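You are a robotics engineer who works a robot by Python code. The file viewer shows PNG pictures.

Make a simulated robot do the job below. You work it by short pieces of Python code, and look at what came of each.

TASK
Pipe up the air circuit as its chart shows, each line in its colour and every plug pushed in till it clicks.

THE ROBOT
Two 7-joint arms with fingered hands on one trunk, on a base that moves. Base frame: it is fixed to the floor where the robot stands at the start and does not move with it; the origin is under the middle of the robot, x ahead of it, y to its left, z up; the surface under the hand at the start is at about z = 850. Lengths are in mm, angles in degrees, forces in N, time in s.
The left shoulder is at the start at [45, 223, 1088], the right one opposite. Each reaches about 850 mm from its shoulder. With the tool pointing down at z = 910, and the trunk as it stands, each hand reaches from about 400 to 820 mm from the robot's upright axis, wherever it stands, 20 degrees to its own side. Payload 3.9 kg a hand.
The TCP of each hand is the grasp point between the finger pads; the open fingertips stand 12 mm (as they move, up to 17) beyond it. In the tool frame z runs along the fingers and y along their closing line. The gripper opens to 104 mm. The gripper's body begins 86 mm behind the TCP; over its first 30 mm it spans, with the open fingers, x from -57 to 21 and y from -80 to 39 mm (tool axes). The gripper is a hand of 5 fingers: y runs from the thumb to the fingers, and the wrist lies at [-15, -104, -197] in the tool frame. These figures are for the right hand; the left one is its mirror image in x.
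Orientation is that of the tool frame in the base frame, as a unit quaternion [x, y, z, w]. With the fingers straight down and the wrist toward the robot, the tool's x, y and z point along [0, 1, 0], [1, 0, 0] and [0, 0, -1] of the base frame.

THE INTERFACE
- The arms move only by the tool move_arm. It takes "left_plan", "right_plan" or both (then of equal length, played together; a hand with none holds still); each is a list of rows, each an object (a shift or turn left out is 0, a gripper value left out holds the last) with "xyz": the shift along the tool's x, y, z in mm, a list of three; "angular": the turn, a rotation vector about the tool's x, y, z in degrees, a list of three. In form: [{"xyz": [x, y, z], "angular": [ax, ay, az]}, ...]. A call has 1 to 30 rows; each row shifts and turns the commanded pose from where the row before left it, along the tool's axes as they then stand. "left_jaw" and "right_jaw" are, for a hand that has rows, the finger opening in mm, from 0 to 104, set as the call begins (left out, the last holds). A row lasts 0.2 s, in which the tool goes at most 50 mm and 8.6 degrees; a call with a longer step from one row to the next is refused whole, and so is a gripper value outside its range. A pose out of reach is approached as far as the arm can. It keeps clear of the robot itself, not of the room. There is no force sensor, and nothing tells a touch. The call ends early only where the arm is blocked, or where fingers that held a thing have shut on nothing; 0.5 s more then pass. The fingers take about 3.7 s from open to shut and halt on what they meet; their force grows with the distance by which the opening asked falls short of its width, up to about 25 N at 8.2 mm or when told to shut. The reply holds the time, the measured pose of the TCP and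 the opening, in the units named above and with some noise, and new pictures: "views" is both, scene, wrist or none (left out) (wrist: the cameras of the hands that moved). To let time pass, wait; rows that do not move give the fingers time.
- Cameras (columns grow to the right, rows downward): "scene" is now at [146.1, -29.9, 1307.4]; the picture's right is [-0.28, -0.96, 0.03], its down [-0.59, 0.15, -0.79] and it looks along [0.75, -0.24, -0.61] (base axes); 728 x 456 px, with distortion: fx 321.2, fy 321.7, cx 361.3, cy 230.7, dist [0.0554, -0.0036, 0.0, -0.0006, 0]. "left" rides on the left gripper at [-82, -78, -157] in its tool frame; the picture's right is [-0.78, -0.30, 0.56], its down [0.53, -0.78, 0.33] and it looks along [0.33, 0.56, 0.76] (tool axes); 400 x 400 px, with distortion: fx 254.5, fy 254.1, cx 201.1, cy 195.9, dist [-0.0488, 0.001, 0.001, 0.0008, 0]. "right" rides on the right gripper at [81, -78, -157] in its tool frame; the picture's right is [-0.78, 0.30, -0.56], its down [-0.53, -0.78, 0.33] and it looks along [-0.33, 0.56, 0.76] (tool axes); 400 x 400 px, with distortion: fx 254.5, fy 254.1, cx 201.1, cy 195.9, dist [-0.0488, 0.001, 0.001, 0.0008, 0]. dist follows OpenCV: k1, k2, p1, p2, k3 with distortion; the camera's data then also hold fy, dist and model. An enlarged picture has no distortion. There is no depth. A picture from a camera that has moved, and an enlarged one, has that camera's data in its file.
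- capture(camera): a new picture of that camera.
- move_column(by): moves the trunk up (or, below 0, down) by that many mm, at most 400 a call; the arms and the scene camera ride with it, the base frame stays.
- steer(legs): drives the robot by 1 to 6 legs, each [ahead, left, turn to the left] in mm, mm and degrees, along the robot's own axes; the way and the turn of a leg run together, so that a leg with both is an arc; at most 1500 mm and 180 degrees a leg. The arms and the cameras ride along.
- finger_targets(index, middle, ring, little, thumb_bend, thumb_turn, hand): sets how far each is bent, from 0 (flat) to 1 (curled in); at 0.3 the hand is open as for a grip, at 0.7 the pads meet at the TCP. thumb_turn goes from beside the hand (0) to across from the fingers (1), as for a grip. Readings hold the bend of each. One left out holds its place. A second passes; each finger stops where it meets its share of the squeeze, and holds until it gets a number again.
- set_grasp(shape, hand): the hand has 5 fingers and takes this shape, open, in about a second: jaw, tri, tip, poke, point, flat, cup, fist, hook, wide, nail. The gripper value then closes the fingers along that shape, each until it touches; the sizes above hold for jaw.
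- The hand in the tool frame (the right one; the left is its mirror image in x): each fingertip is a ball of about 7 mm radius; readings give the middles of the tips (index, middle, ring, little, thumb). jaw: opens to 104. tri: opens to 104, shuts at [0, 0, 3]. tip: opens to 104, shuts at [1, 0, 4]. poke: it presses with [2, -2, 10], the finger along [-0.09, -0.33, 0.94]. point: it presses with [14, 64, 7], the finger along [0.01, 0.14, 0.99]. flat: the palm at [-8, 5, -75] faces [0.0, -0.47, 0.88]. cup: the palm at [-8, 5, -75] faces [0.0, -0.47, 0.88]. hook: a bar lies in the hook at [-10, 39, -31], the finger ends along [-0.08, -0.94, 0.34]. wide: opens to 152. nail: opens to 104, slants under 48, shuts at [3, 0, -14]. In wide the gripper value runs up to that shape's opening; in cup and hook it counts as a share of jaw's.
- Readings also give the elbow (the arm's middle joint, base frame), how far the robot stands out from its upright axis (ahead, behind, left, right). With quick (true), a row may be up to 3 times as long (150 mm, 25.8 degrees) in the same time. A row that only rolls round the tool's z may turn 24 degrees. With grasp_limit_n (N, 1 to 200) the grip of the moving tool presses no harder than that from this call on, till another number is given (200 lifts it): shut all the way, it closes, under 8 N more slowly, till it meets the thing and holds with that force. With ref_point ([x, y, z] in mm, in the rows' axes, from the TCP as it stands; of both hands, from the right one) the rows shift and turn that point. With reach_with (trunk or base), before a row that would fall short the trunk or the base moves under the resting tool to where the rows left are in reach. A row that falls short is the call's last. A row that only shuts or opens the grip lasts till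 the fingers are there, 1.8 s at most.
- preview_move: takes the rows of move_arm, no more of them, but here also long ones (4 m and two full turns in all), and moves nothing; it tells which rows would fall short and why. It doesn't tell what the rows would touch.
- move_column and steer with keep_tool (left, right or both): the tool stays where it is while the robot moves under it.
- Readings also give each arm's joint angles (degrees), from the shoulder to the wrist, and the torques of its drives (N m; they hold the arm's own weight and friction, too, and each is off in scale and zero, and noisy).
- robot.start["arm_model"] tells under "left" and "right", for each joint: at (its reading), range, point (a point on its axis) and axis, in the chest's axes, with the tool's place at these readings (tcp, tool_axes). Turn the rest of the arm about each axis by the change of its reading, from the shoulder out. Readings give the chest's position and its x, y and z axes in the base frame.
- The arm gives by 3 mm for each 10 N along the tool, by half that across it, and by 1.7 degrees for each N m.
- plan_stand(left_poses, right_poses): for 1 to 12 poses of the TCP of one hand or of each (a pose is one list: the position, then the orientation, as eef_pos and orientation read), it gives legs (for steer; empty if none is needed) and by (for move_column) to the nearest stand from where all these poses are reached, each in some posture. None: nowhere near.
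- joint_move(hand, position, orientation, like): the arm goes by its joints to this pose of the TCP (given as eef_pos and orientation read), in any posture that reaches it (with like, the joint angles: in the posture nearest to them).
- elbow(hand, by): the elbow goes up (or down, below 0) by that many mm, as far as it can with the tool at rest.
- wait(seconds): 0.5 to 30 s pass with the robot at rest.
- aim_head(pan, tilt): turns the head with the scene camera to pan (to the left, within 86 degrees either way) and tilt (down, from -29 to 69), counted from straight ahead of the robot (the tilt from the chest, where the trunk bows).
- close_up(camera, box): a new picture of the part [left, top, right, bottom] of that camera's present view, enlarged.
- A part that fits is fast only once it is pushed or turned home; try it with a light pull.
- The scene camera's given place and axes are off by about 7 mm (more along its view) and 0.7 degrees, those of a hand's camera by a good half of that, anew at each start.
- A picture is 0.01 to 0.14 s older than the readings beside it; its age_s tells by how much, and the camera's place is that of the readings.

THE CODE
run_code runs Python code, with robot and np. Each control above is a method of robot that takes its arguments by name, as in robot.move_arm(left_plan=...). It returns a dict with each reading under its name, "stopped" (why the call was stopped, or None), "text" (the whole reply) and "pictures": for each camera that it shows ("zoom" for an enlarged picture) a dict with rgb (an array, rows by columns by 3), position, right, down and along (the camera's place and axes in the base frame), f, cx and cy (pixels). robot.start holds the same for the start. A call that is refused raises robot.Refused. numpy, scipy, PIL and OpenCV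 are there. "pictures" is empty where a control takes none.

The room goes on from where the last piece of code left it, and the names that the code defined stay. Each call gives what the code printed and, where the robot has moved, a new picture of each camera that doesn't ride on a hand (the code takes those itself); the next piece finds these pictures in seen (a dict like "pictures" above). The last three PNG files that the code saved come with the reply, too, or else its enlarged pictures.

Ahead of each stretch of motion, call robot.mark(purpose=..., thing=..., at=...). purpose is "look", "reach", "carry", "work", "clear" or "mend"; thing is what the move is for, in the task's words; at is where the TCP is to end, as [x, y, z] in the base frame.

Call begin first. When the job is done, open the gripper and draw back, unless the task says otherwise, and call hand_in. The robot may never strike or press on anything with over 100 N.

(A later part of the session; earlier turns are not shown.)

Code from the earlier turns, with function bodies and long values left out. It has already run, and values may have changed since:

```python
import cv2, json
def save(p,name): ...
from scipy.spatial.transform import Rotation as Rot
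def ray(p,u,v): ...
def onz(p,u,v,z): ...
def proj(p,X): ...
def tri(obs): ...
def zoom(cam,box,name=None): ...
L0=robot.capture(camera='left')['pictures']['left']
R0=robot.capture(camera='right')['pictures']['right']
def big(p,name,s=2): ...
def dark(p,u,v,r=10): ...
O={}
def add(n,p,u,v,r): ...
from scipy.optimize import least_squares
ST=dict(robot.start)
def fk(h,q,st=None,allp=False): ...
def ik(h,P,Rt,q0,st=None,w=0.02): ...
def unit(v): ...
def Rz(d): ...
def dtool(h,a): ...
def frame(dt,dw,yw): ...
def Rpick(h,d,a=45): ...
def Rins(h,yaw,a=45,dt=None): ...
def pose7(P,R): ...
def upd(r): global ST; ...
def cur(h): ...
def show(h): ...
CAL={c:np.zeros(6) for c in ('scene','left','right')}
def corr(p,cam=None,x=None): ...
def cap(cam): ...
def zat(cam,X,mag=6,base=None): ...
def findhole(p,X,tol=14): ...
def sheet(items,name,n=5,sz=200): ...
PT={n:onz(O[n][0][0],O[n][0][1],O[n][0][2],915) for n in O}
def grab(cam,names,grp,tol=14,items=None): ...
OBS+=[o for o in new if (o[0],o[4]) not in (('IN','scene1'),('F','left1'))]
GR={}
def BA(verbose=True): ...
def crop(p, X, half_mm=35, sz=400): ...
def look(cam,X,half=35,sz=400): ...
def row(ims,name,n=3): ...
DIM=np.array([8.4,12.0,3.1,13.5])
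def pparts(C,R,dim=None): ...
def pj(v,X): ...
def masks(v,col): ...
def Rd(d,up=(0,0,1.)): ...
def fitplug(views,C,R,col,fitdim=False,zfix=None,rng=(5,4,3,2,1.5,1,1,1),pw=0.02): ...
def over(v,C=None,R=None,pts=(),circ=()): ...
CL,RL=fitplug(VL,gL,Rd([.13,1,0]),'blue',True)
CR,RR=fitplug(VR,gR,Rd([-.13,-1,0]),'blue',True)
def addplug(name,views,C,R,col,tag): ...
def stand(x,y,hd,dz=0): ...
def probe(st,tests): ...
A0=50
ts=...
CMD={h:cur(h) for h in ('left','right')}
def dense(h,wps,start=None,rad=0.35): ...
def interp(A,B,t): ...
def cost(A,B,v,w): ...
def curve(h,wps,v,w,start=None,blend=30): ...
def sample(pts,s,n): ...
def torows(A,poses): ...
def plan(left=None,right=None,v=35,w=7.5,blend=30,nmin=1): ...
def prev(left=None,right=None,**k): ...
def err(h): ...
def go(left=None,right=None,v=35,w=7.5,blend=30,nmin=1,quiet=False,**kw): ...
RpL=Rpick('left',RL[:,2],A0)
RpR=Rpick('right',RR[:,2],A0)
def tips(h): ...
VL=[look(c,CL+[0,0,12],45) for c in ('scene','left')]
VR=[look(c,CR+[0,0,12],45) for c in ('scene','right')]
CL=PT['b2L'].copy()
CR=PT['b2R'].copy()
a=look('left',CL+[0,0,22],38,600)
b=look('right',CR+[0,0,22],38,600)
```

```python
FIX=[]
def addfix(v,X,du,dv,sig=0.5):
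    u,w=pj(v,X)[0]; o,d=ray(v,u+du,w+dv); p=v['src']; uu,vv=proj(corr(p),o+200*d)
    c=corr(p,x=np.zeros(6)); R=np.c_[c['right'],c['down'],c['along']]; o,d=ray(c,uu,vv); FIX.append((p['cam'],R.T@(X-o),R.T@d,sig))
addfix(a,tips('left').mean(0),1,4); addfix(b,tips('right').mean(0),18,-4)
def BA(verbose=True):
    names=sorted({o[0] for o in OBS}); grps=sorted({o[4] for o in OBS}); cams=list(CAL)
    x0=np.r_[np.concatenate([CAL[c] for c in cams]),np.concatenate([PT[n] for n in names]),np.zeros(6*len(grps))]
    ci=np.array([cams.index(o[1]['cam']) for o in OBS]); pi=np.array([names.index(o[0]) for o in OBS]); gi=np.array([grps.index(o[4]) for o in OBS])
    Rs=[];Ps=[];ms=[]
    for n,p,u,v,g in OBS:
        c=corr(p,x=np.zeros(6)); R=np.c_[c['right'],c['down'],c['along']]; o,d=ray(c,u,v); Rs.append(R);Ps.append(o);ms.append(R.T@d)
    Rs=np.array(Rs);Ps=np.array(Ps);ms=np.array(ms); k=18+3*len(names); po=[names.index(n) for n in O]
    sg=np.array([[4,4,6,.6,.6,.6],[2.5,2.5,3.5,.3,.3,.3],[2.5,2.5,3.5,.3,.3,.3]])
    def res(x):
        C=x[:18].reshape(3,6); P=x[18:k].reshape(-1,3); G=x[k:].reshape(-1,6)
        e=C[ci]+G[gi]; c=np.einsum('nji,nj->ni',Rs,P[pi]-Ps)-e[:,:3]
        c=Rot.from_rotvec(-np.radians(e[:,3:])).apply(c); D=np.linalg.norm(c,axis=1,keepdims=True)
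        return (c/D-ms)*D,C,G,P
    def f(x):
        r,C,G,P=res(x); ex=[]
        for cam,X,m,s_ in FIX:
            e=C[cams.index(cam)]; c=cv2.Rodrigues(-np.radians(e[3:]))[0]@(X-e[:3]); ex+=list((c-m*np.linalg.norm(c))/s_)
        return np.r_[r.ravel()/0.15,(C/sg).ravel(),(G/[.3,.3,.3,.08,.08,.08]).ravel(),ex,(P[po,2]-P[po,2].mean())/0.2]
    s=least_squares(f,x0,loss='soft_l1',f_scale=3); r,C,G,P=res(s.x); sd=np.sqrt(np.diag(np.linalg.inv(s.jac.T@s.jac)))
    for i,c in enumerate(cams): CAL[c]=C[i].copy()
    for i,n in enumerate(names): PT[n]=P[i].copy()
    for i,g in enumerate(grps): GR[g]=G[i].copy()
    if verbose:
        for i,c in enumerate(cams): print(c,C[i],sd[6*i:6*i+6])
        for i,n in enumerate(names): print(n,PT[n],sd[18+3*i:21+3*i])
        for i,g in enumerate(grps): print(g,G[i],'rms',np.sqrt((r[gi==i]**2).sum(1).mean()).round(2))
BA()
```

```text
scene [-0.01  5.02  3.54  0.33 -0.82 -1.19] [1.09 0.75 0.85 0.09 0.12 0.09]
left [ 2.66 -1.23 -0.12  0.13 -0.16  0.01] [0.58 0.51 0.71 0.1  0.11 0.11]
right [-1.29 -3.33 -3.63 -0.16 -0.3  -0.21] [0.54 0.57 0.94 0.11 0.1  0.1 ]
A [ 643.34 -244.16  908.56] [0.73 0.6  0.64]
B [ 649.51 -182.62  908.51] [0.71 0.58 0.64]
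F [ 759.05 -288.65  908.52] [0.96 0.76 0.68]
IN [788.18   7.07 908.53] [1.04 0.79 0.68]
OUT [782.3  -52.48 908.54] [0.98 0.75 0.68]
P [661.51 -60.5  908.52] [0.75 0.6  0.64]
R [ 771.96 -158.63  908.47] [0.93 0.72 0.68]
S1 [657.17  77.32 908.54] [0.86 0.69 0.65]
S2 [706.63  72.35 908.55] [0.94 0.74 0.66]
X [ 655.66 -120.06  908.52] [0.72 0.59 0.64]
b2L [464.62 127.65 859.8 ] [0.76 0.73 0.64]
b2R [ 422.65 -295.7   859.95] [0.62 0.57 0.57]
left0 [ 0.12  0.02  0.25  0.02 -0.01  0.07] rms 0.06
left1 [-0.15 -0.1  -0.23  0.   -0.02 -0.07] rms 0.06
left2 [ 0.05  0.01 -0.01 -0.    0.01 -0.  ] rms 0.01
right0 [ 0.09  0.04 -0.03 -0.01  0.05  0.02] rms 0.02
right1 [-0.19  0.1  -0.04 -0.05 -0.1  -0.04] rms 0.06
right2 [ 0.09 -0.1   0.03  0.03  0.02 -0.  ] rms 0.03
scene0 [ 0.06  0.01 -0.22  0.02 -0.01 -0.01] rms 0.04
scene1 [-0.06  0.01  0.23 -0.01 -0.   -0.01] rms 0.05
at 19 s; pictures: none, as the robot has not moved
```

```python
G0=np.array([0,0,3.5])
def sync(h): CMD[h]=(cur(h)[0],CMD[h][1])
sync('left');sync('right')
def tpick(C,d,R,back=1.0,up=0.2): return C-back*unit([d[0],d[1],0])+[0,0,up]-R@G0
ZERO={'xyz':[0,0,0],'angular':[0,0,0]}
def grip(n=1,**j):
    kw={}
    for h,w in j.items():
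        if h in('left','right'): kw[h+'_plan']=[ZERO]*n; kw[h+'_jaw']=w
        else: kw[h]=w
    upd(robot.move_arm(**kw))
    for h in j:
        if h in('left','right'): print(h,'w',ST[h+'_gripper_width'],'tips',[ST[h+'_fingertips'][i] for i in(0,4)],'err',err(h))
go(left=[(tpick(PT['b2L'],RL[:,2],RpL),RpL)],right=[(tpick(PT['b2R'],RR[:,2],RpR),RpR)],v=10)
show('left');show('right'); print(tips('left'),tips('right'))
ims=[over(look(h,PT[n],32),circ=[(t,7) for t in tips(h)]) for h,n in(('left','b2L'),('right','b2R'))]
row(ims,'a.png')
```

```text
left at [465.1, 123.7, 863.3] err [ 0.82 -0.72  0.62 -0.07  0.14  0.01] w 34.8 q [80.7, 15.2, -115.4, 99.3, 33.4, -97.8, 76.8]
right at [421.4, -292.4, 862.3] err [-1.59  0.07 -0.53 -0.   -0.06 -0.13] w 35.1 q [73.7, 43.3, -108.9, 113.9, -157.1, 100.9, -105.8]
left pos [465.1, 123.7, 863.3] w 34.8 q [80.7, 15.2, -115.4, 99.3, 33.4, -97.8, 76.8] 
  tips [[-0.4, 24.4, 3.6], [8.5, -3.5, -46.9], [25.3, -6.8, -55.1], [36.1, -8.3, -61.7], [-0.3, -25.0, 1.9]] bend [0.57, 0.93, 0.95, 0.96, 0.57, 1.0] 
  tq [16.48, -1.29, 4.07, 0.1, -0.69, -0.31, 0.01] elbow [328.8, 291.8, 1160.1]
right pos [421.4, -292.4, 862.3] w 35.1 q [73.7, 43.3, -108.9, 113.9, -157.1, 100.9, -105.8] 
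  tips [[0.5, 24.3, 4.0], [-9.6, -3.8, -46.5], [-25.4, -6.6, -56.3], [-37.0, -7.9, -61.9], [-0.3, -24.6, 3.1]] bend [0.56, 0.93, 0.95, 0.96, 0.57, 1.0] 
  tq [18.17, 0.9, 5.41, 1.65, -0.89, 0.38, 0.03] elbow [251.8, -433.1, 1144.5]
[[489.57 123.11 860.22]
 [440.34 127.33 861.71]] [[ 445.33 -297.16  858.94]
 [ 396.71 -292.    860.09]]
at 20 s; pictures: scene, a.png
```

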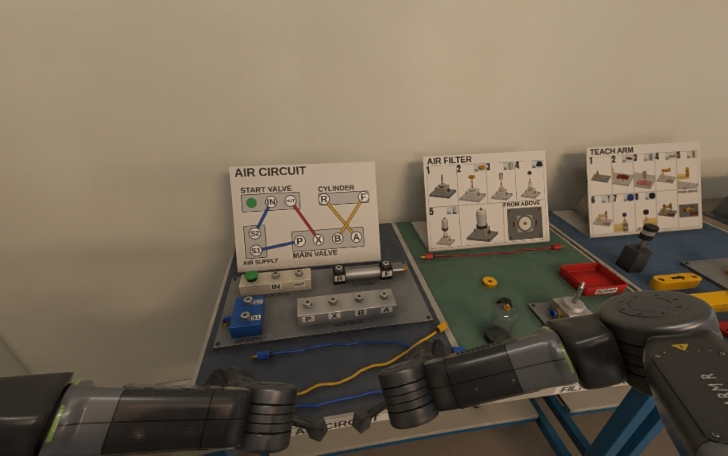

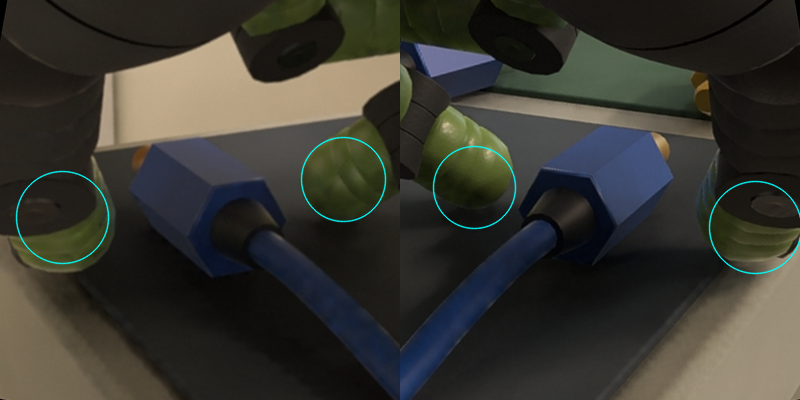

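```python
def camtool(p,h,st=None):
    st=st or ST; P=np.array(st[h+'_eef_pos']); R=Rot.from_quat(st[h+'_orientation']).as_matrix()
    return R.T@(p['position']-P), np.degrees(Rot.from_matrix(R.T@np.c_[p['right'],p['down'],p['along']]).as_rotvec())
print(camtool(L0,'left',robot.start),camtool(cap('left'),'left')); print(camtool(R0,'right',robot.start),camtool(cap('right'),'right'))
grip(left=0,right=0)
show('left');show('right')
print(camtool(cap('left'),'left'),camtool(cap('right'),'right'))
ims=[over(look(h,PT[n],32),circ=[(t,7) for t in tips(h)]) for h,n in(('left','b2L'),('right','b2R'))]
row(ims,'a.png')
```

```text
(array([ -82.08,  -76.82, -157.51]), array([ -38.52,  -38.42, -143.76])) (array([ -82.38,  -77.88, -156.56]), array([ -38.59,  -38.46, -143.6 ]))
(array([  81.4,  -78.1, -157.2]), array([-38.55,  38.55, 143.63])) (array([  78.31,  -76.61, -157.71]), array([-38.75,  38.42, 143.6 ]))
left w 5.7 tips [[-0.8, 4.7, 4.3], [-0.9, -18.4, 3.2]] err [ 0.32 -0.42  1.42  0.01  0.22  0.04]
right w 6.8 tips [[0.4, 6.2, 4.3], [-0.9, -16.9, 2.2]] err [ 0.31 -0.63  2.67 -0.11 -0.16 -0.18]
left pos [464.6, 124.0, 864.1] w 5.7 q [80.7, 15.2, -115.3, 99.3, 33.4, -97.9, 76.7] 
  tips [[-0.8, 4.7, 4.3], [8.8, -3.8, -52.1], [24.4, -8.4, -61.1], [35.6, -7.8, -67.6], [-0.9, -18.4, 3.2]] bend [0.7, 0.97, 0.99, 1.0, 0.62, 1.0] 
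  tq [16.06, -1.83, 4.63, 1.14, -0.21, 0.05, 0.07] elbow [328.9, 287.5, 1160.7]
right pos [423.3, -293.1, 865.5] w 6.8 q [73.8, 43.3, -108.8, 113.9, -157.0, 100.9, -106.0] 
  tips [[0.4, 6.2, 4.3], [-8.8, -2.5, -53.5], [-24.1, -6.2, -61.8], [-36.2, -7.4, -68.3], [-0.9, -16.9, 2.2]] bend [0.69, 0.98, 1.0, 1.0, 0.62, 1.0] 
  tq [15.56, 0.92, 4.21, 1.51, -0.2, -0.07, 0.15] elbow [251.8, -433.1, 1144.5]
(array([ -81.33,  -76.73, -156.46]), array([ -38.61,  -38.55, -143.71])) (array([  79.87,  -77.62, -156.97]), array([-38.57,  38.4 , 143.57]))
at 23 s; pictures: scene, a.png
```

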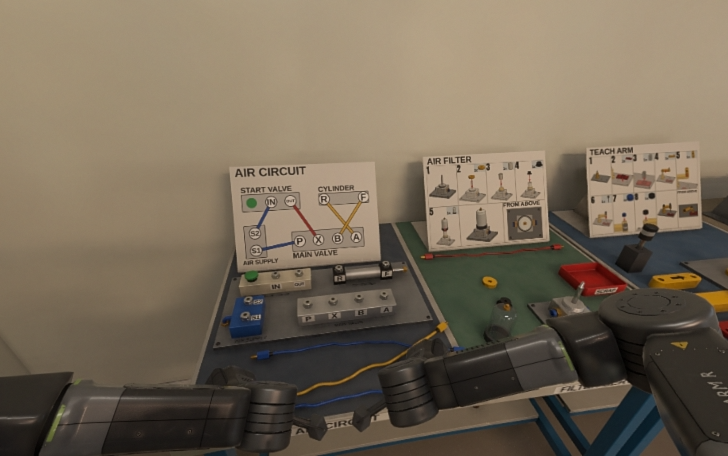

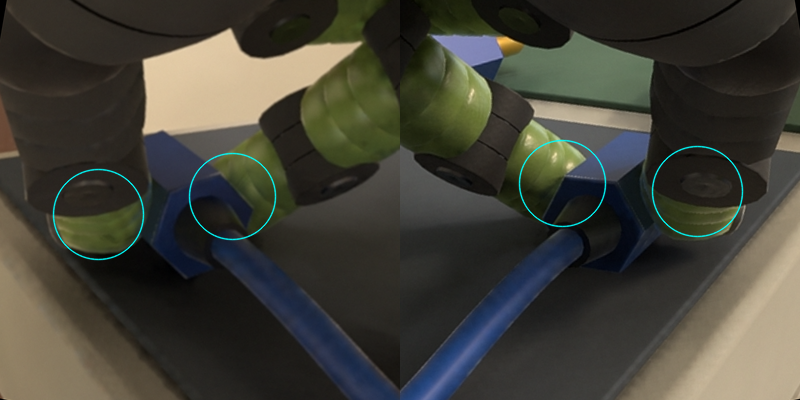

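```python
CT={'left':(np.array([-81.55,-77.7,-157.0]),Rot.from_rotvec(np.radians([-38.57,-38.48,-143.65])).as_matrix()),'right':(np.array([81.35,-77.7,-157.0]),Rot.from_rotvec(np.radians([-38.57,38.48,143.65])).as_matrix())}
def tcp(h):
    c=corr(cap(h),x=np.zeros(6)); R=np.c_[c['right'],c['down'],c['along']]@CT[h][1].T; return c['position']-R@CT[h][0],R
def terr(h):
    p,R=tcp(h); return np.r_[p-CMD[h][0],np.degrees(Rot.from_matrix(R@CMD[h][1].T).as_rotvec())]
print(terr('left'),terr('right'))
robot.mark(purpose='carry',thing='blue line, to S2 and IN',at=(PT['S2']+[0,0,30]).tolist())
go(left=[(CMD['left'][0]+[0,-4,30],RpL)],right=[(CMD['right'][0]+[0,4,30],RpR)],v=12)
print(terr('left'),terr('right')); show('left');show('right')
ims=[];INH={}
for h,R_ in(('left',RL),('right',RR)):
    p,R=tcp(h); C=p+R@[0,-3,3.5]; v=look(h,C,32); C,R_=fitplug([v],C,R_,'blue',pw=0.3); ims+=[v,over(v,C,R_)]
    INH[h]=(R.T@(C-p),R.T@R_); print(INH[h][0],INH[h][1][:,2])
row(ims,'a.png',2)
```

```text
[ 1.42 -0.01  1.24 -0.01  0.12  0.05] [ 0.2  -1.82  3.62 -0.15 -0.07 -0.16]
STOPPED: stopped in row 4 (right hand): the held thing left the tool; the commanded pose is now the measured one
time: 24.2
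left_eef_pos: [464.0, 118.8, 892.7]
left_orientation: [0.7, 0.627, 0.252, -0.229]
left_gripper_width: 7.3
left_shape: tip
left_bend: [0.7, 1.0, 1.0, 1.0, 0.61, 1.0]
left_fingertips: [[-1.3, 6.1, 3.9], [9.0, -3.7, -58.9], [25.8, -4.5, -65.9], [36.9, -5.0, -70.0], [-1.1, -19.2, 3.5]]
left_joint angles: [83.6, 15.7, -113.2, 102.2, 36.0, -100.3, 75.4]
left_joint torques: [17.68, -1.39, 5.01, -0.04, -0.95, -0.47, 0.04]
left_elbow: [331.4, 296.0, 1175.5]
right_eef_pos: [422.5, -289.5, 892.8]
right_orientation: [0.699, 0.628, -0.254, 0.229]
right_gripper_width: 0.0
right_shape: tip
right_bend: [0.68, 0.93, 0.95, 0.96, 0.7, 1.0]
right_fingertips: [[1.0, 5.5, 4.2], [-8.2, -4.0, -46.2], [-25.2, -6.9, -54.8], [-36.2, -7.7, -62.0], [0.1, -8.4, 2.7]]
right_joint angles: [82.5, 42.6, -114.2, 117.3, -150.7, 101.4, -103.2]
right_joint torques: [18.19, 0.79, 5.38, 1.02, -0.97, 0.5, 0.06]
right_elbow: [262.8, -430.5, 1181.2]
left joints allow a turn about the tool's z of: [180.0, -90.0]
right joints allow a turn about the tool's z of: [280.0, -60.0]
trunk travel left (down, up): [-338.0, 53.0]
robot x, y, heading: [0.3, -0.6, -0.1]
stands out: [502.0, 343.0, 359.0, 506.0]
chest position: [-25.0, -0.6, 1223.9]
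chest axes: [[0.9999, 0.0, -0.0132], [0.0, 1.0, 0.0009], [0.0132, -0.0009, 0.9999]]
head pan, tilt: [-16.6, 31.1]
stopped in row 4 (right hand): the held thing left the tool; the commanded pose is now the measured one
{'left': array([-0.28, -1.62,  0.02, -0.14,  0.28, -0.12]), 'right': array([-0.49, -1.03, -0.03, -0.  , -0.06, -0.13])}
Traceback (most recent call last):
  File "code22", line 9, in <module>
    go(left=[(CMD['left'][0]+[0,-4,30],RpL)],right=[(CMD['right'][0]+[0,4,30],RpR)],v=12)
    ~~^^^^^^^^^^^^^^^^^^^^^^^^^^^^^^^^^^^^^^^^^^^^^^^^^^^^^^^^^^^^^^^^^^^^^^^^^^^^^^^^^^^
  File "code16", line 48, in go
    raise RuntimeError('move fell short')
RuntimeError: move fell short
at 24 s; pictures: scene
```

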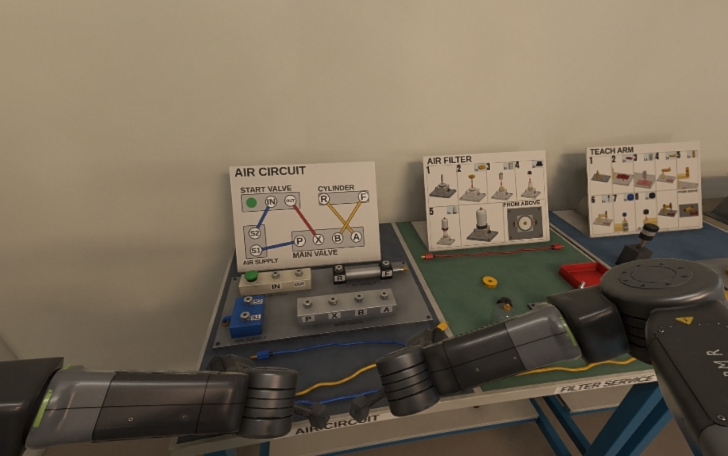

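```python
for h in ('left','right'): CMD[h]=tcp(h); print(CMD[h][0])
ims=[]
p,R=tcp('left'); v=look('left',p,32); ims+=[v]
C,R_=fitplug([v],p+R@[0,-3,3.5],RL,'blue',pw=0.3); ims.append(over(v,C,R_)); print(R.T@(C-p),R.T@R_[:,2])
v=look('right',PT['b2R']+[0,0,15],45); ims+=[v]
C,R_=fitplug([v],PT['b2R'],RR,'blue',zfix=859.9); ims.append(over(v,C,R_))
row(ims,'a.png',2)
row([cap('left'),cap('right')],'b.png')
```

```text
[465.39 119.77 892.9 ]
[ 423.54 -289.45  894.27]
fit C [465.91 132.48 882.35] d [0.111, 0.992, -0.061] n [35] med 0.07 
[ 2.96 -0.78 16.24] [0.73 0.01 0.69]
fit C [ 416.97 -298.07  859.9 ] d [-0.159, -0.987, -0.0] n [65] med 0.19
at 25 s; pictures: a.png, b.png
```

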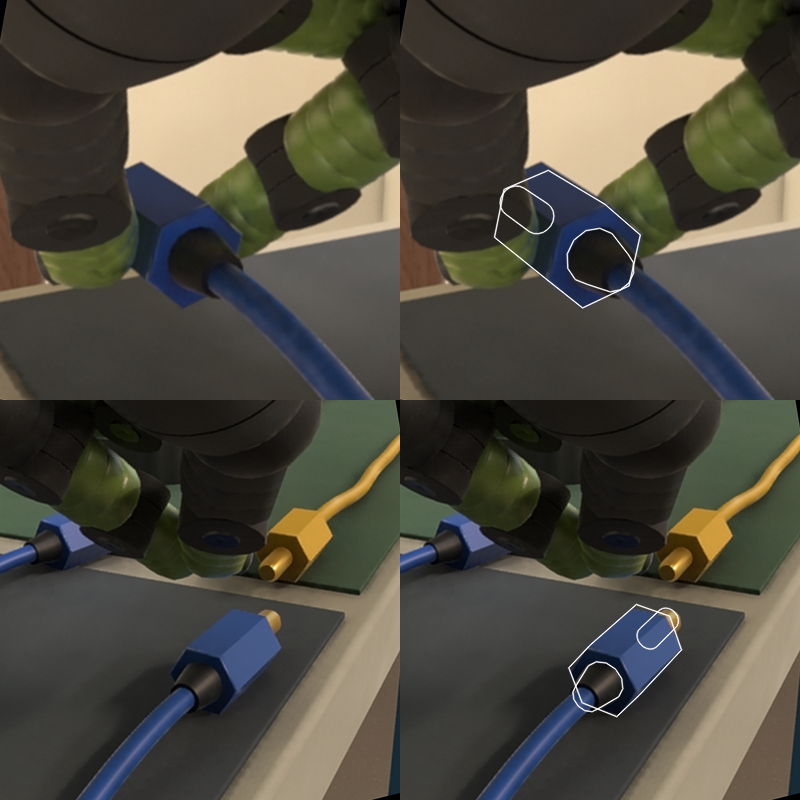

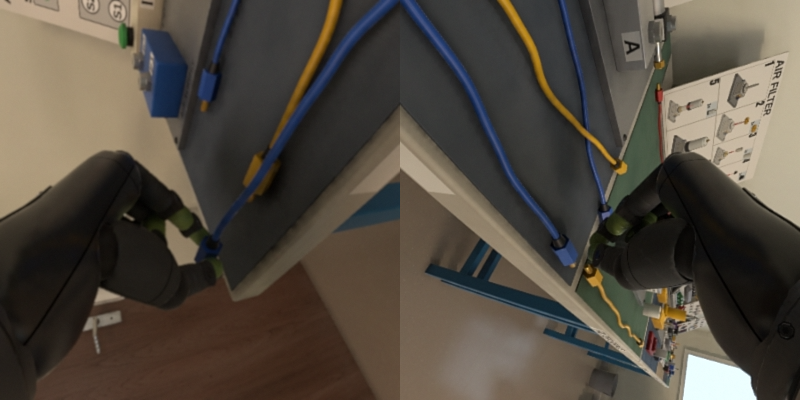

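```python
def flatfit(views,C,d,col):
    best=None
    for k in range(2): C,R_=fitplug(views,C,Rd([d[0],d[1],0]),col,zfix=859.9); d=R_[:,2]
    return C,R_
CR,RR=flatfit([v],C,R_[:,2],'blue'); im0=over(v,CR,RR)
RpR=Rpick('right',RR[:,2],A0)
robot.mark(purpose='mend',thing='right plug of the blue line',at=CR.tolist())
grip(right=32)
go(right=[(tpick(CR,RR[:,2],RpR,back=0.5,up=-0.8)+RpR@[0,1.5,0],RpR)],v=10); print(terr('right'),tcp('right')[0]); show('right')
def tips(h):
    p,R=tcp(h); t=np.array(ST[h+'_fingertips']); return t[[0,4]]@R.T+p
v=look('right',CR,32)
row([im0,over(v,CR,RR,circ=[(t,7) for t in tips('right')]),v],'a.png')
```

```text
fit C [ 416.97 -298.    859.9 ] d [-0.163, -0.987, -0.0] n [66] med 0.2 
fit C [ 416.99 -298.23  859.9 ] d [-0.156, -0.988, -0.0] n [65] med 0.23 
right w 32.1 tips [[-0.2, 25.1, 5.2], [0.2, -25.1, 3.4]] err [-1.04 -0.05 -1.67  0.05 -0.09 -0.09]
right at [417.6, -295.8, 862.3] err [-1.3  -0.05  0.52 -0.1  -0.5  -0.22] w 33.9 q [81.2, 40.2, -118.6, 113.3, -150.6, 99.6, -97.2]
[-0.72  0.23  1.51 -0.   -0.41 -0.26] [ 418.18 -295.52  863.29]
right pos [417.6, -295.8, 862.3] w 33.9 q [81.2, 40.2, -118.6, 113.3, -150.6, 99.6, -97.2] 
  tips [[-0.4, 23.9, 4.6], [-8.2, -4.0, -46.2], [-25.2, -6.9, -54.8], [-35.6, -8.8, -62.0], [0.0, -24.3, 2.5]] bend [0.56, 0.93, 0.95, 0.96, 0.57, 1.0] 
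  tq [16.4, 0.89, 4.25, 0.91, 0.0, 0.4, 0.1] elbow [269.2, -423.2, 1172.3]
at 27 s; pictures: scene, a.png
```

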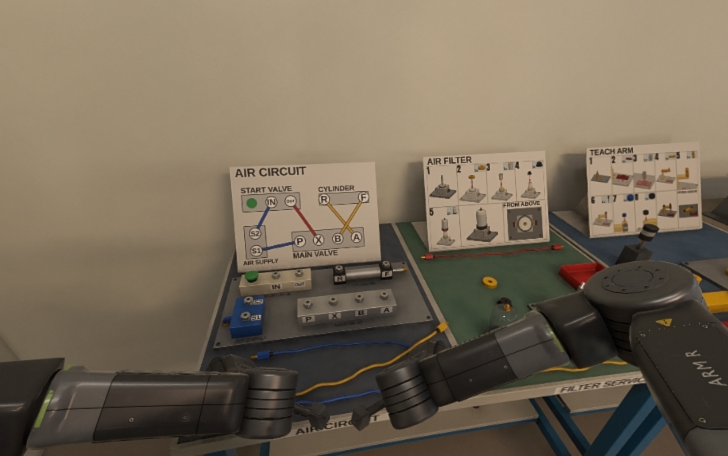

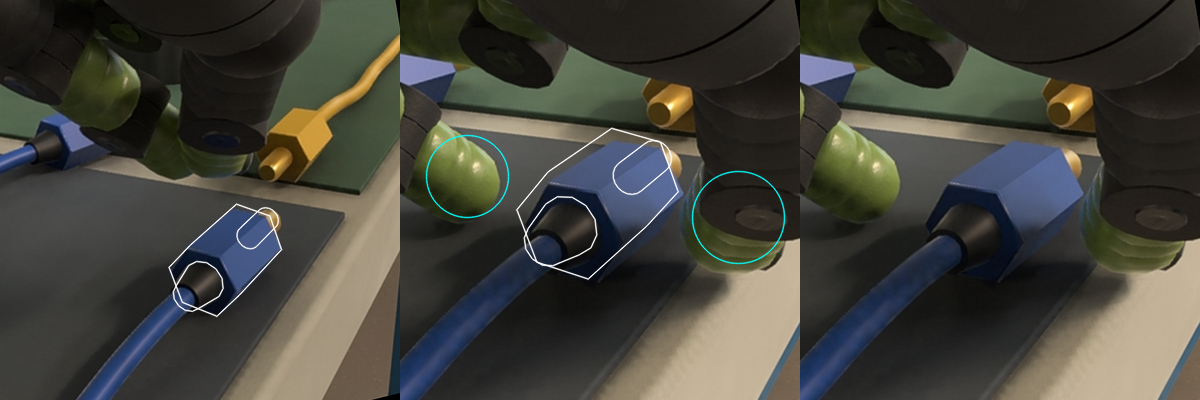

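```python
def tcp_of(p,h):
    c=corr(p,x=np.zeros(6)); R=np.c_[c['right'],c['down'],c['along']]@CT[h][1].T; return c['position']-R@CT[h][0],R
for i,(h,mid) in enumerate((('left',[-0.3,-0.3,3.1]),('right',[0.1,-0.2,3.4]))):
    f_=FIX[i]; X=CT[h][1].T@(np.array(mid)-CT[h][0]); print(f_[1],X); FIX[i]=(h,X,f_[2],0.5)
BA()
v=look('right',CR,32); C1,R1=flatfit([v],CR,RR[:,2],'blue')
print(tips('right'),fk('right',ST['right_joint angles'])[0])
row([over(v,C1,R1,circ=[(t,7) for t in tips('right')]),v],'a.png')
```

```text
[  2.58  36.09 191.01] [  3.06  36.52 192.05]
[ -4.06  34.62 192.04] [ -3.2   36.54 192.33]
scene [ 0.92  5.01  2.29  0.33 -0.78 -1.18] [1.09 0.75 0.84 0.09 0.12 0.09]
left [ 2.99 -1.11 -1.43  0.15 -0.12  0.03] [0.58 0.51 0.71 0.1  0.11 0.11]
right [-0.66 -2.   -4.7  -0.19 -0.27 -0.19] [0.54 0.57 0.94 0.11 0.1  0.1 ]
A [ 642.36 -245.41  908.9 ] [0.72 0.59 0.64]
B [ 648.57 -183.82  908.84] [0.71 0.58 0.64]
F [ 758.16 -290.04  908.86] [0.96 0.75 0.68]
IN [787.42   5.91 908.85] [1.04 0.78 0.68]
OUT [781.52 -53.67 908.86] [0.98 0.74 0.68]
P [660.65 -61.6  908.84] [0.75 0.6  0.64]
R [ 771.13 -159.9   908.8 ] [0.92 0.72 0.68]
S1 [656.38  76.32 908.85] [0.86 0.69 0.65]
S2 [705.86  71.31 908.86] [0.94 0.74 0.66]
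X [ 654.75 -121.21  908.85] [0.72 0.58 0.64]
b2L [463.77 126.85 859.95] [0.75 0.73 0.64]
b2R [ 421.37 -296.82  860.42] [0.61 0.57 0.57]
left0 [0.18 0.03 0.24 0.02 0.   0.08] rms 0.06
left1 [-0.14 -0.08 -0.25  0.   -0.01 -0.07] rms 0.06
left2 [-0.03  0.01  0.   -0.   -0.01  0.  ] rms 0.01
right0 [ 0.11  0.02 -0.01 -0.01  0.06  0.02] rms 0.02
right1 [-0.18  0.05 -0.04 -0.03 -0.09 -0.04] rms 0.05
right2 [ 0.02 -0.08  0.02  0.02  0.01  0.  ] rms 0.02
scene0 [ 0.07  0.05 -0.18  0.01 -0.01 -0.01] rms 0.04
scene1 [-0.07 -0.02  0.19 -0.01 -0.   -0.01] rms 0.04
fit C [ 414.14 -297.49  859.9 ] d [-0.134, -0.991, -0.0] n [55] med 0.25 
fit C [ 414.12 -297.46  859.9 ] d [-0.134, -0.991, -0.0] n [55] med 0.28 
[[ 441.27 -302.59  860.19]
 [ 393.96 -293.19  861.2 ]] [ 417.15 -294.5   864.57]
at 27 s; pictures: a.png
```

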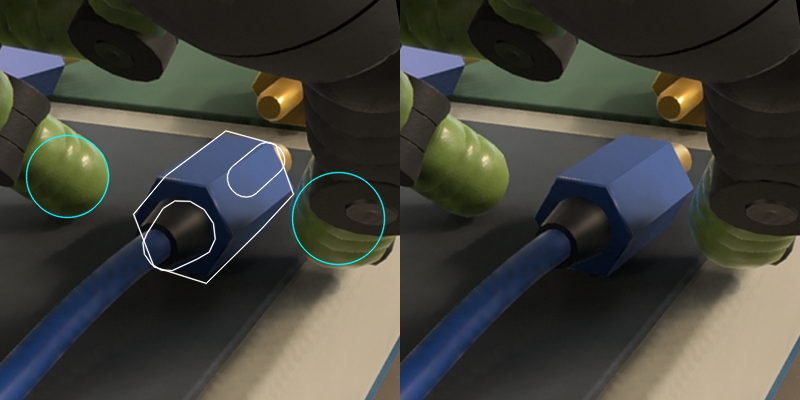

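```python
def pnp(v,pts,C,R,rc=8.85):
    M=np.array([[rc*np.cos(np.radians(a)),rc*np.sin(np.radians(a)),z] if a is not None else [0,0,z] for a,z,_,_ in pts]); uv=np.array([p[2:] for p in pts],float)
    def f(x): return (pj(v,M@(R@cv2.Rodrigues(x[3:])[0]).T+C+x[:3])-uv).ravel()
    s=least_squares(f,np.zeros(6)); R2=R@cv2.Rodrigues(s.x[3:])[0]; print('pnp',C+s.x[:3],R2[:,2],R2[:,0],np.abs(s.fun).mean()); return C+s.x[:3],R2
print(R1)
pts=[(60,-12,160,177),(120,-12,209,187),(180,-12,232,235),(240,-12,207,277),(0,-12,136,219),(60,12,226,135),(120,12,267,142),(180,12,292,189)]
C2,R2=pnp(v,pts,C1,Rd([-.2,-1,0]))
m=masks(v,'blue')
row([over(v,C2,R2),np.stack([m[1],m[2],m[0]],2).astype(np.uint8)*255],'a.png')
```

```text
[[ 0.98 -0.14 -0.13]
 [-0.13  0.02 -0.99]
 [ 0.14  0.99 -0.  ]]
pnp [ 417.29 -309.57  855.25] [-0.2  -0.98  0.01] [ 0.98 -0.2   0.01] 1.085849531916713
at 27 s; pictures: a.png
```

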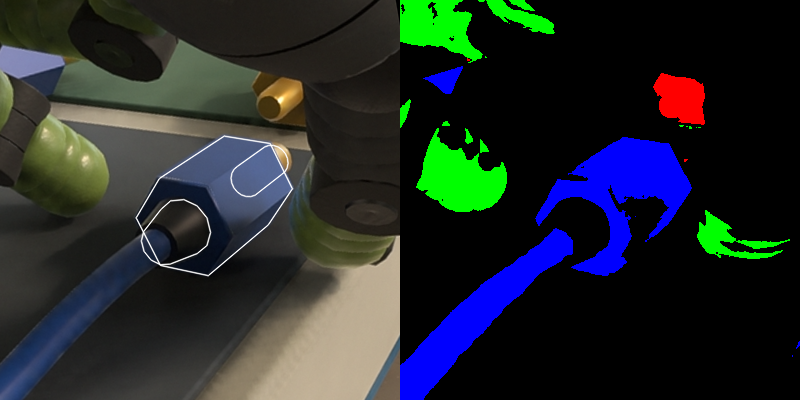

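```python
DIM[:]=[8.55,11.85,2.95,13.1]
p0=tcp('right')[0]
go(right=[(CMD['right'][0]+[-0.8,-1.5,-2.0],Rz(-2)@CMD['right'][1])],v=10); print(terr('right'),tcp('right')[0]-p0); show('right')
v=look('right',CR,32); print(tips('right'))
row([over(v,circ=[(t,7) for t in tips('right')]),v],'a.png')
```

```text
right at [419.0, -295.4, 862.6] err [ 0.9   1.85  2.82  0.12 -0.77  0.13] w 33.7 q [80.9, 39.9, -117.9, 112.4, -149.8, 100.2, -96.3]
[ 1.63  2.11  3.29  0.19 -0.79  0.12] [ 1.54  0.38 -0.23]
right pos [419.0, -295.4, 862.6] w 33.7 q [80.9, 39.9, -117.9, 112.4, -149.8, 100.2, -96.3] 
  tips [[-0.4, 23.9, 4.6], [-8.2, -4.0, -46.2], [-25.2, -6.9, -54.8], [-35.6, -8.8, -62.0], [0.0, -24.3, 2.5]] bend [0.57, 0.93, 0.95, 0.96, 0.57, 1.0] 
  tq [12.52, 1.12, 2.67, 0.76, 1.22, -0.02, 0.09] elbow [269.8, -419.4, 1169.7]
[[ 442.62 -302.84  860.09]
 [ 395.59 -292.12  860.83]]
at 28 s; pictures: scene, a.png
```

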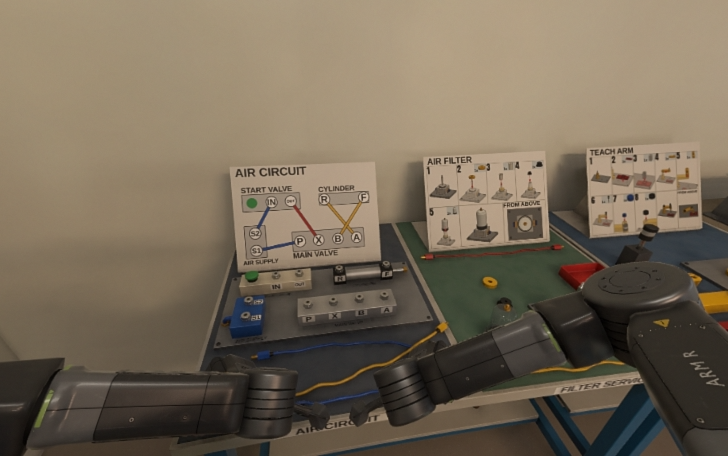

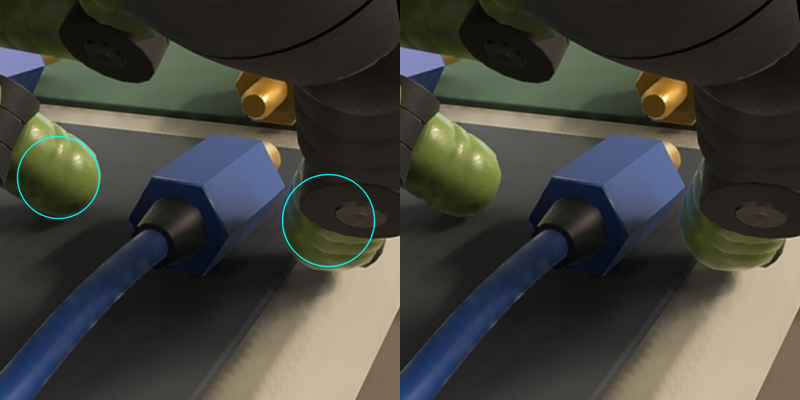

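```python
go(right=[(CMD['right'][0]+[0,0,2.2],CMD['right'][1])],v=10,quiet=True)
grip(right=0); print(terr('right'),tcp('right')[0]); show('right')
v1=look('right',CR,32)
row([over(v1,circ=[(t,7) for t in tips('right')]),v1,look('left',tcp('left')[0],32)],'a.png')
```

```text
right w 9.6 tips [[0.7, 11.5, 4.4], [-0.1, -12.1, 2.0]] err [-0.8  -0.25  0.82  0.07 -0.44 -0.16]
[ 1.3   0.12  2.76  0.06 -0.51 -0.17] [ 419.4  -297.13  864.74]
right pos [417.3, -297.5, 862.8] w 9.6 q [81.0, 40.1, -117.8, 112.6, -149.4, 100.3, -96.5] 
  tips [[0.7, 11.5, 4.4], [-7.4, -3.7, -52.1], [-25.0, -7.5, -59.9], [-35.7, -7.6, -65.8], [-0.1, -12.1, 2.0]] bend [0.66, 0.96, 0.98, 1.0, 0.65, 1.0] 
  tq [14.62, 0.46, 3.76, 1.65, 0.5, -0.26, 0.16] elbow [271.2, -425.9, 1174.0]
at 31 s; pictures: scene, a.png
```

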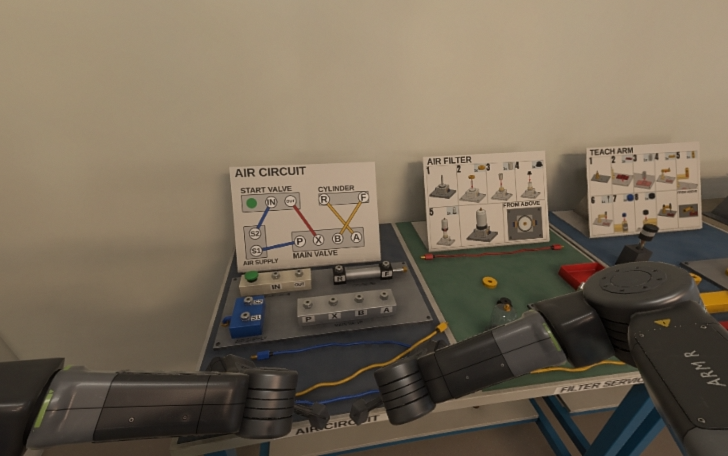

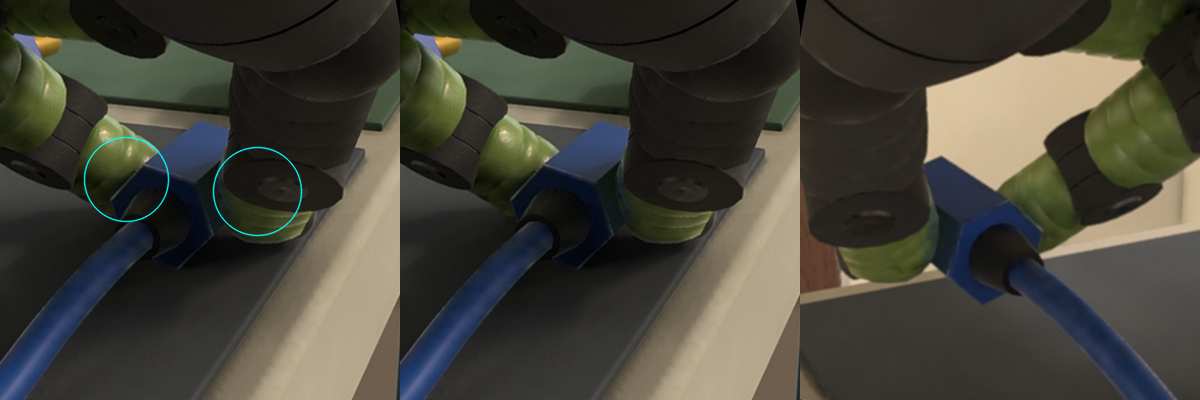

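```python
robot.mark(purpose='carry',thing='blue line, to S2 and IN',at=(PT['IN']+[0,0,30]).tolist())
go(right=[(CMD['right'][0]+[0,6,31],CMD['right'][1])],v=10); show('right'); print(terr('right'),terr('left'))
row([look(h,tcp(h)[0],32) for h in ('right','left')],'a.png')
RiL=Rins('left',-6,A0); RiR=Rins('right',-6,A0)
prev(left=[([480,60,1000],RiL)],right=[([480,-130,1000],RiR)]);
```

```text
right at [415.5, -291.2, 891.2] err [-2.6   0.05 -1.78  0.37 -0.   -0.07] w 10.4 q [84.1, 40.8, -116.1, 115.8, -146.2, 102.9, -98.1]
right pos [415.5, -291.2, 891.2] w 10.4 q [84.1, 40.8, -116.1, 115.8, -146.2, 102.9, -98.1] 
  tips [[2.0, 10.7, 3.1], [-7.9, -3.9, -59.4], [-25.1, -3.9, -66.1], [-35.9, -6.7, -71.1], [1.4, -13.1, 1.8]] bend [0.66, 1.0, 1.0, 1.0, 0.65, 1.0] 
  tq [19.34, 0.32, 5.73, 0.87, -0.78, 0.58, 0.07] elbow [267.3, -422.3, 1187.9]
[-0.97 -0.48  0.31  0.22  0.06 -0.17] [-0.   -0.   -0.11 -0.   -0.    0.  ]
14 every row is in reach
left fingertips at the last pose, as now bent (base frame): [[485.0, 55.0, 998.0], [481.0, 110.0, 1031.0], [481.0, 126.0, 1023.0], [482.0, 137.0, 1017.0], [460.0, 58.0, 999.0]]
right fingertips at the last pose, as now bent (base frame): [[489.0, -128.0, 997.0], [470.0, -180.0, 1031.0], [467.0, -196.0, 1022.0], [464.0, -207.0, 1016.0], [465.0, -127.0, 999.0]]
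at 33 s; pictures: scene, a.png
```

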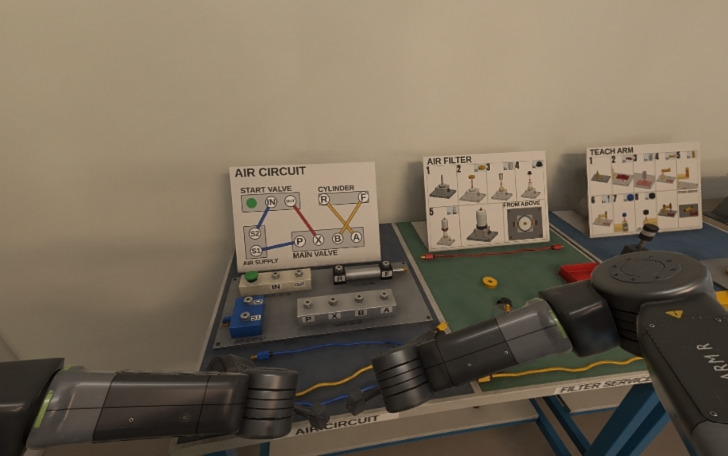

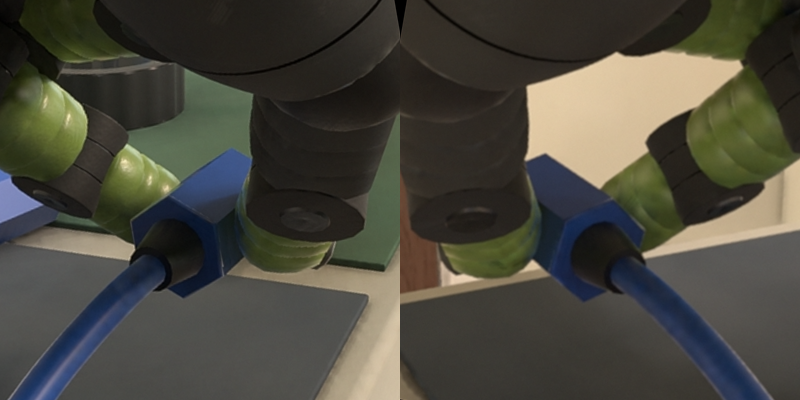

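```python
def mid(Ra,Rb,t=0.5): return interp((np.zeros(3),Ra),(np.zeros(3),Rb),t)[1]
go(left=[([480,115,950],mid(CMD['left'][1],Rins('left',0,A0))),([500,110,990],Rins('left',0,A0))],right=[([460,-245,950],mid(CMD['right'][1],Rins('right',0,A0))),([520,-90,990],Rins('right',0,A0))],w=6)
show('left');show('right')
VV={h:[look(c,tcp(h)[0]-[0,0,8],32) for c in ('scene','left','right')] for h in ('left','right')}
row(VV['left']+VV['right'],'a.png'); row([cap('left'),cap('right')],'b.png')
```

```text
left at [497.3, 109.1, 989.3] err [-2.7  -0.9  -0.7  -0.3  -0.07  0.03] w 7.1 q [71.5, 58.3, -87.9, 108.7, 61.5, -21.3, 79.7]
right at [520.4, -89.2, 989.0] err [ 0.4   0.8  -1.   -0.13 -0.22  0.08] w 8.8 q [75.8, 53.3, -92.1, 104.7, -120.6, 20.7, -96.0]
left pos [497.3, 109.1, 989.3] w 7.1 q [71.5, 58.3, -87.9, 108.7, 61.5, -21.3, 79.7] 
  tips [[-1.7, 7.7, 4.8], [9.0, -3.7, -58.9], [25.8, -4.5, -65.9], [36.9, -5.0, -70.0], [-1.4, -18.4, 3.3]] bend [0.68, 1.0, 1.0, 1.0, 0.62, 1.0] 
  tq [14.81, 1.19, 6.1, 1.17, -0.41, 1.02, -0.01] elbow [192.9, 492.0, 1158.7]
right pos [520.4, -89.2, 989.0] w 8.8 q [75.8, 53.3, -92.1, 104.7, -120.6, 20.7, -96.0] 
  tips [[1.0, 12.5, 5.0], [-7.9, -3.9, -59.4], [-25.1, -3.9, -66.1], [-35.9, -6.7, -71.1], [0.4, -12.1, 2.5]] bend [0.65, 1.0, 1.0, 1.0, 0.66, 1.0] 
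  tq [20.51, 1.76, 7.42, 1.17, -0.07, -0.91, -0.1] elbow [218.3, -475.9, 1168.3]
at 37 s; pictures: scene, a.png, b.png
```

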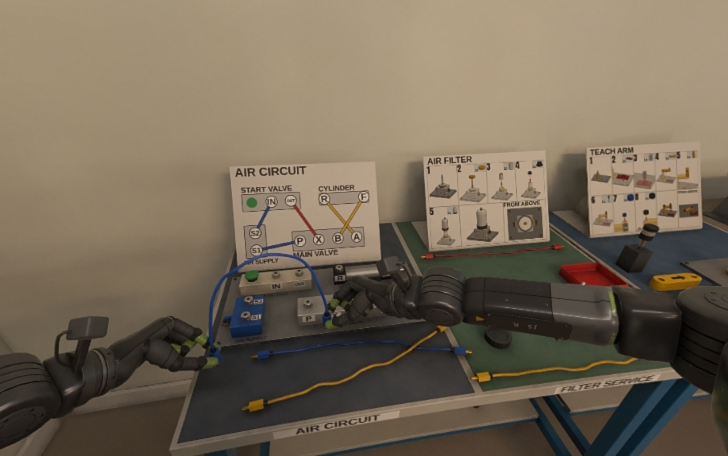

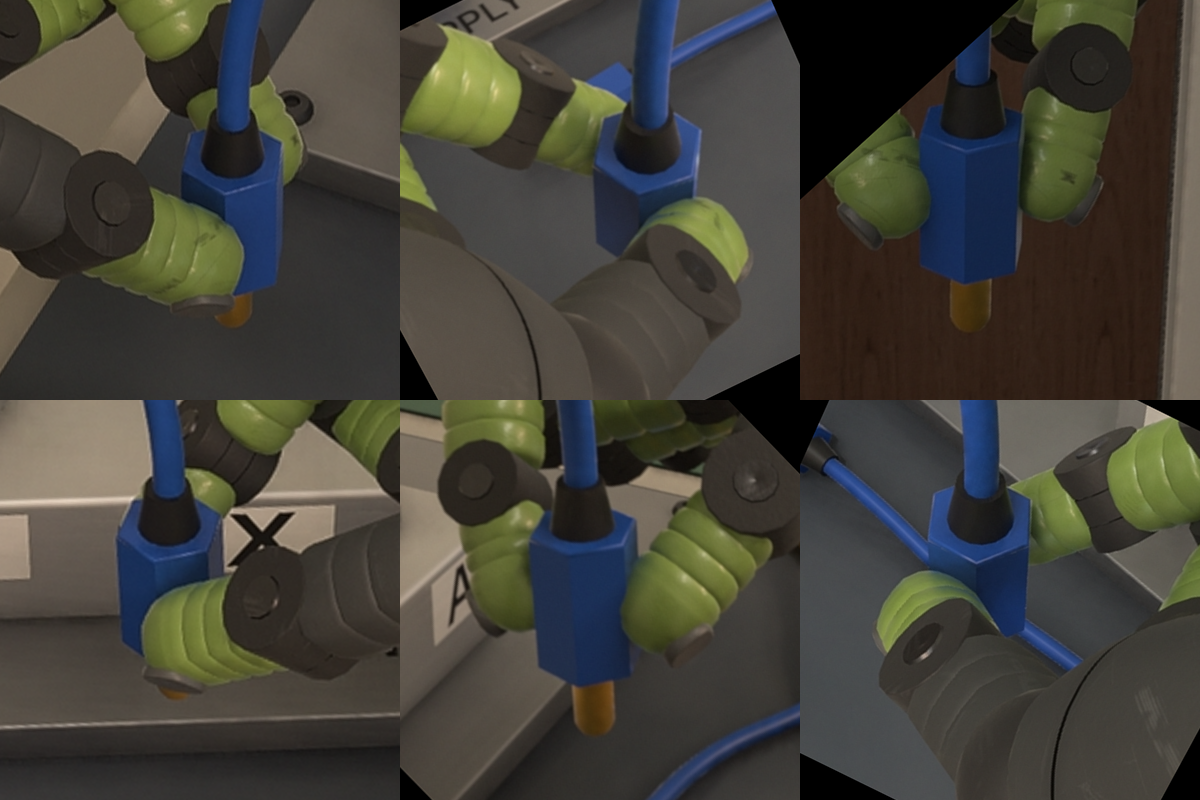

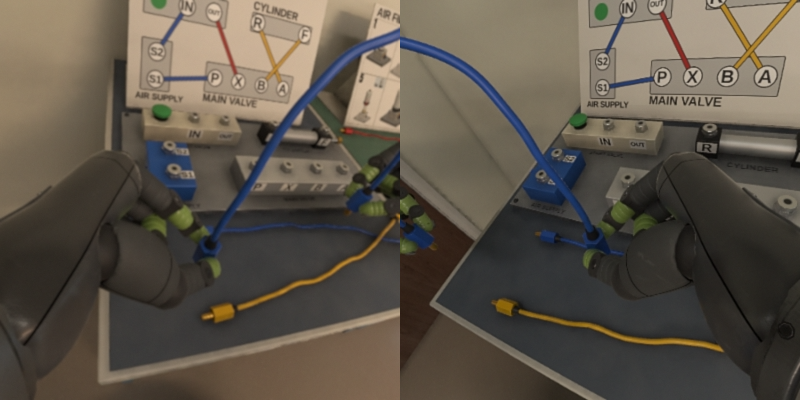

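```python
it=[]; new=[]
new+=grab('left',['S1','S2','IN','OUT','X','B','A','F'],'left3',tol=4,items=it)
new+=grab('right',['S1','IN','OUT','R','F','B'],'right3',tol=4,items=it)
sheet(it,'a.png',n=7,sz=140)
for n,p,u,v,g in new: print(n,g,(np.array([u,v])-proj(corr(p),PT[n]))/p['f']*((PT[n]-p['position'])@p['along']))
```

```text
S1 left3 [-3.25  0.3 ]
S2 left3 [-3.34  0.28]
IN left3 [-3.4   0.34]
OUT left3 [-3.34  0.58]
X left3 [-3.22  0.67]
B left3 [-3.06  0.95]
A left3 [-3.12  1.05]
F left3 [ 1.48 -5.4 ]
S1 right3 [ 0.44 -0.63]
IN right3 [ 0.53 -0.74]
OUT right3 [ 0.61 -0.75]
R right3 [ 0.65 -0.83]
B right3 [2.83 2.45]
at 37 s; pictures: a.png
```

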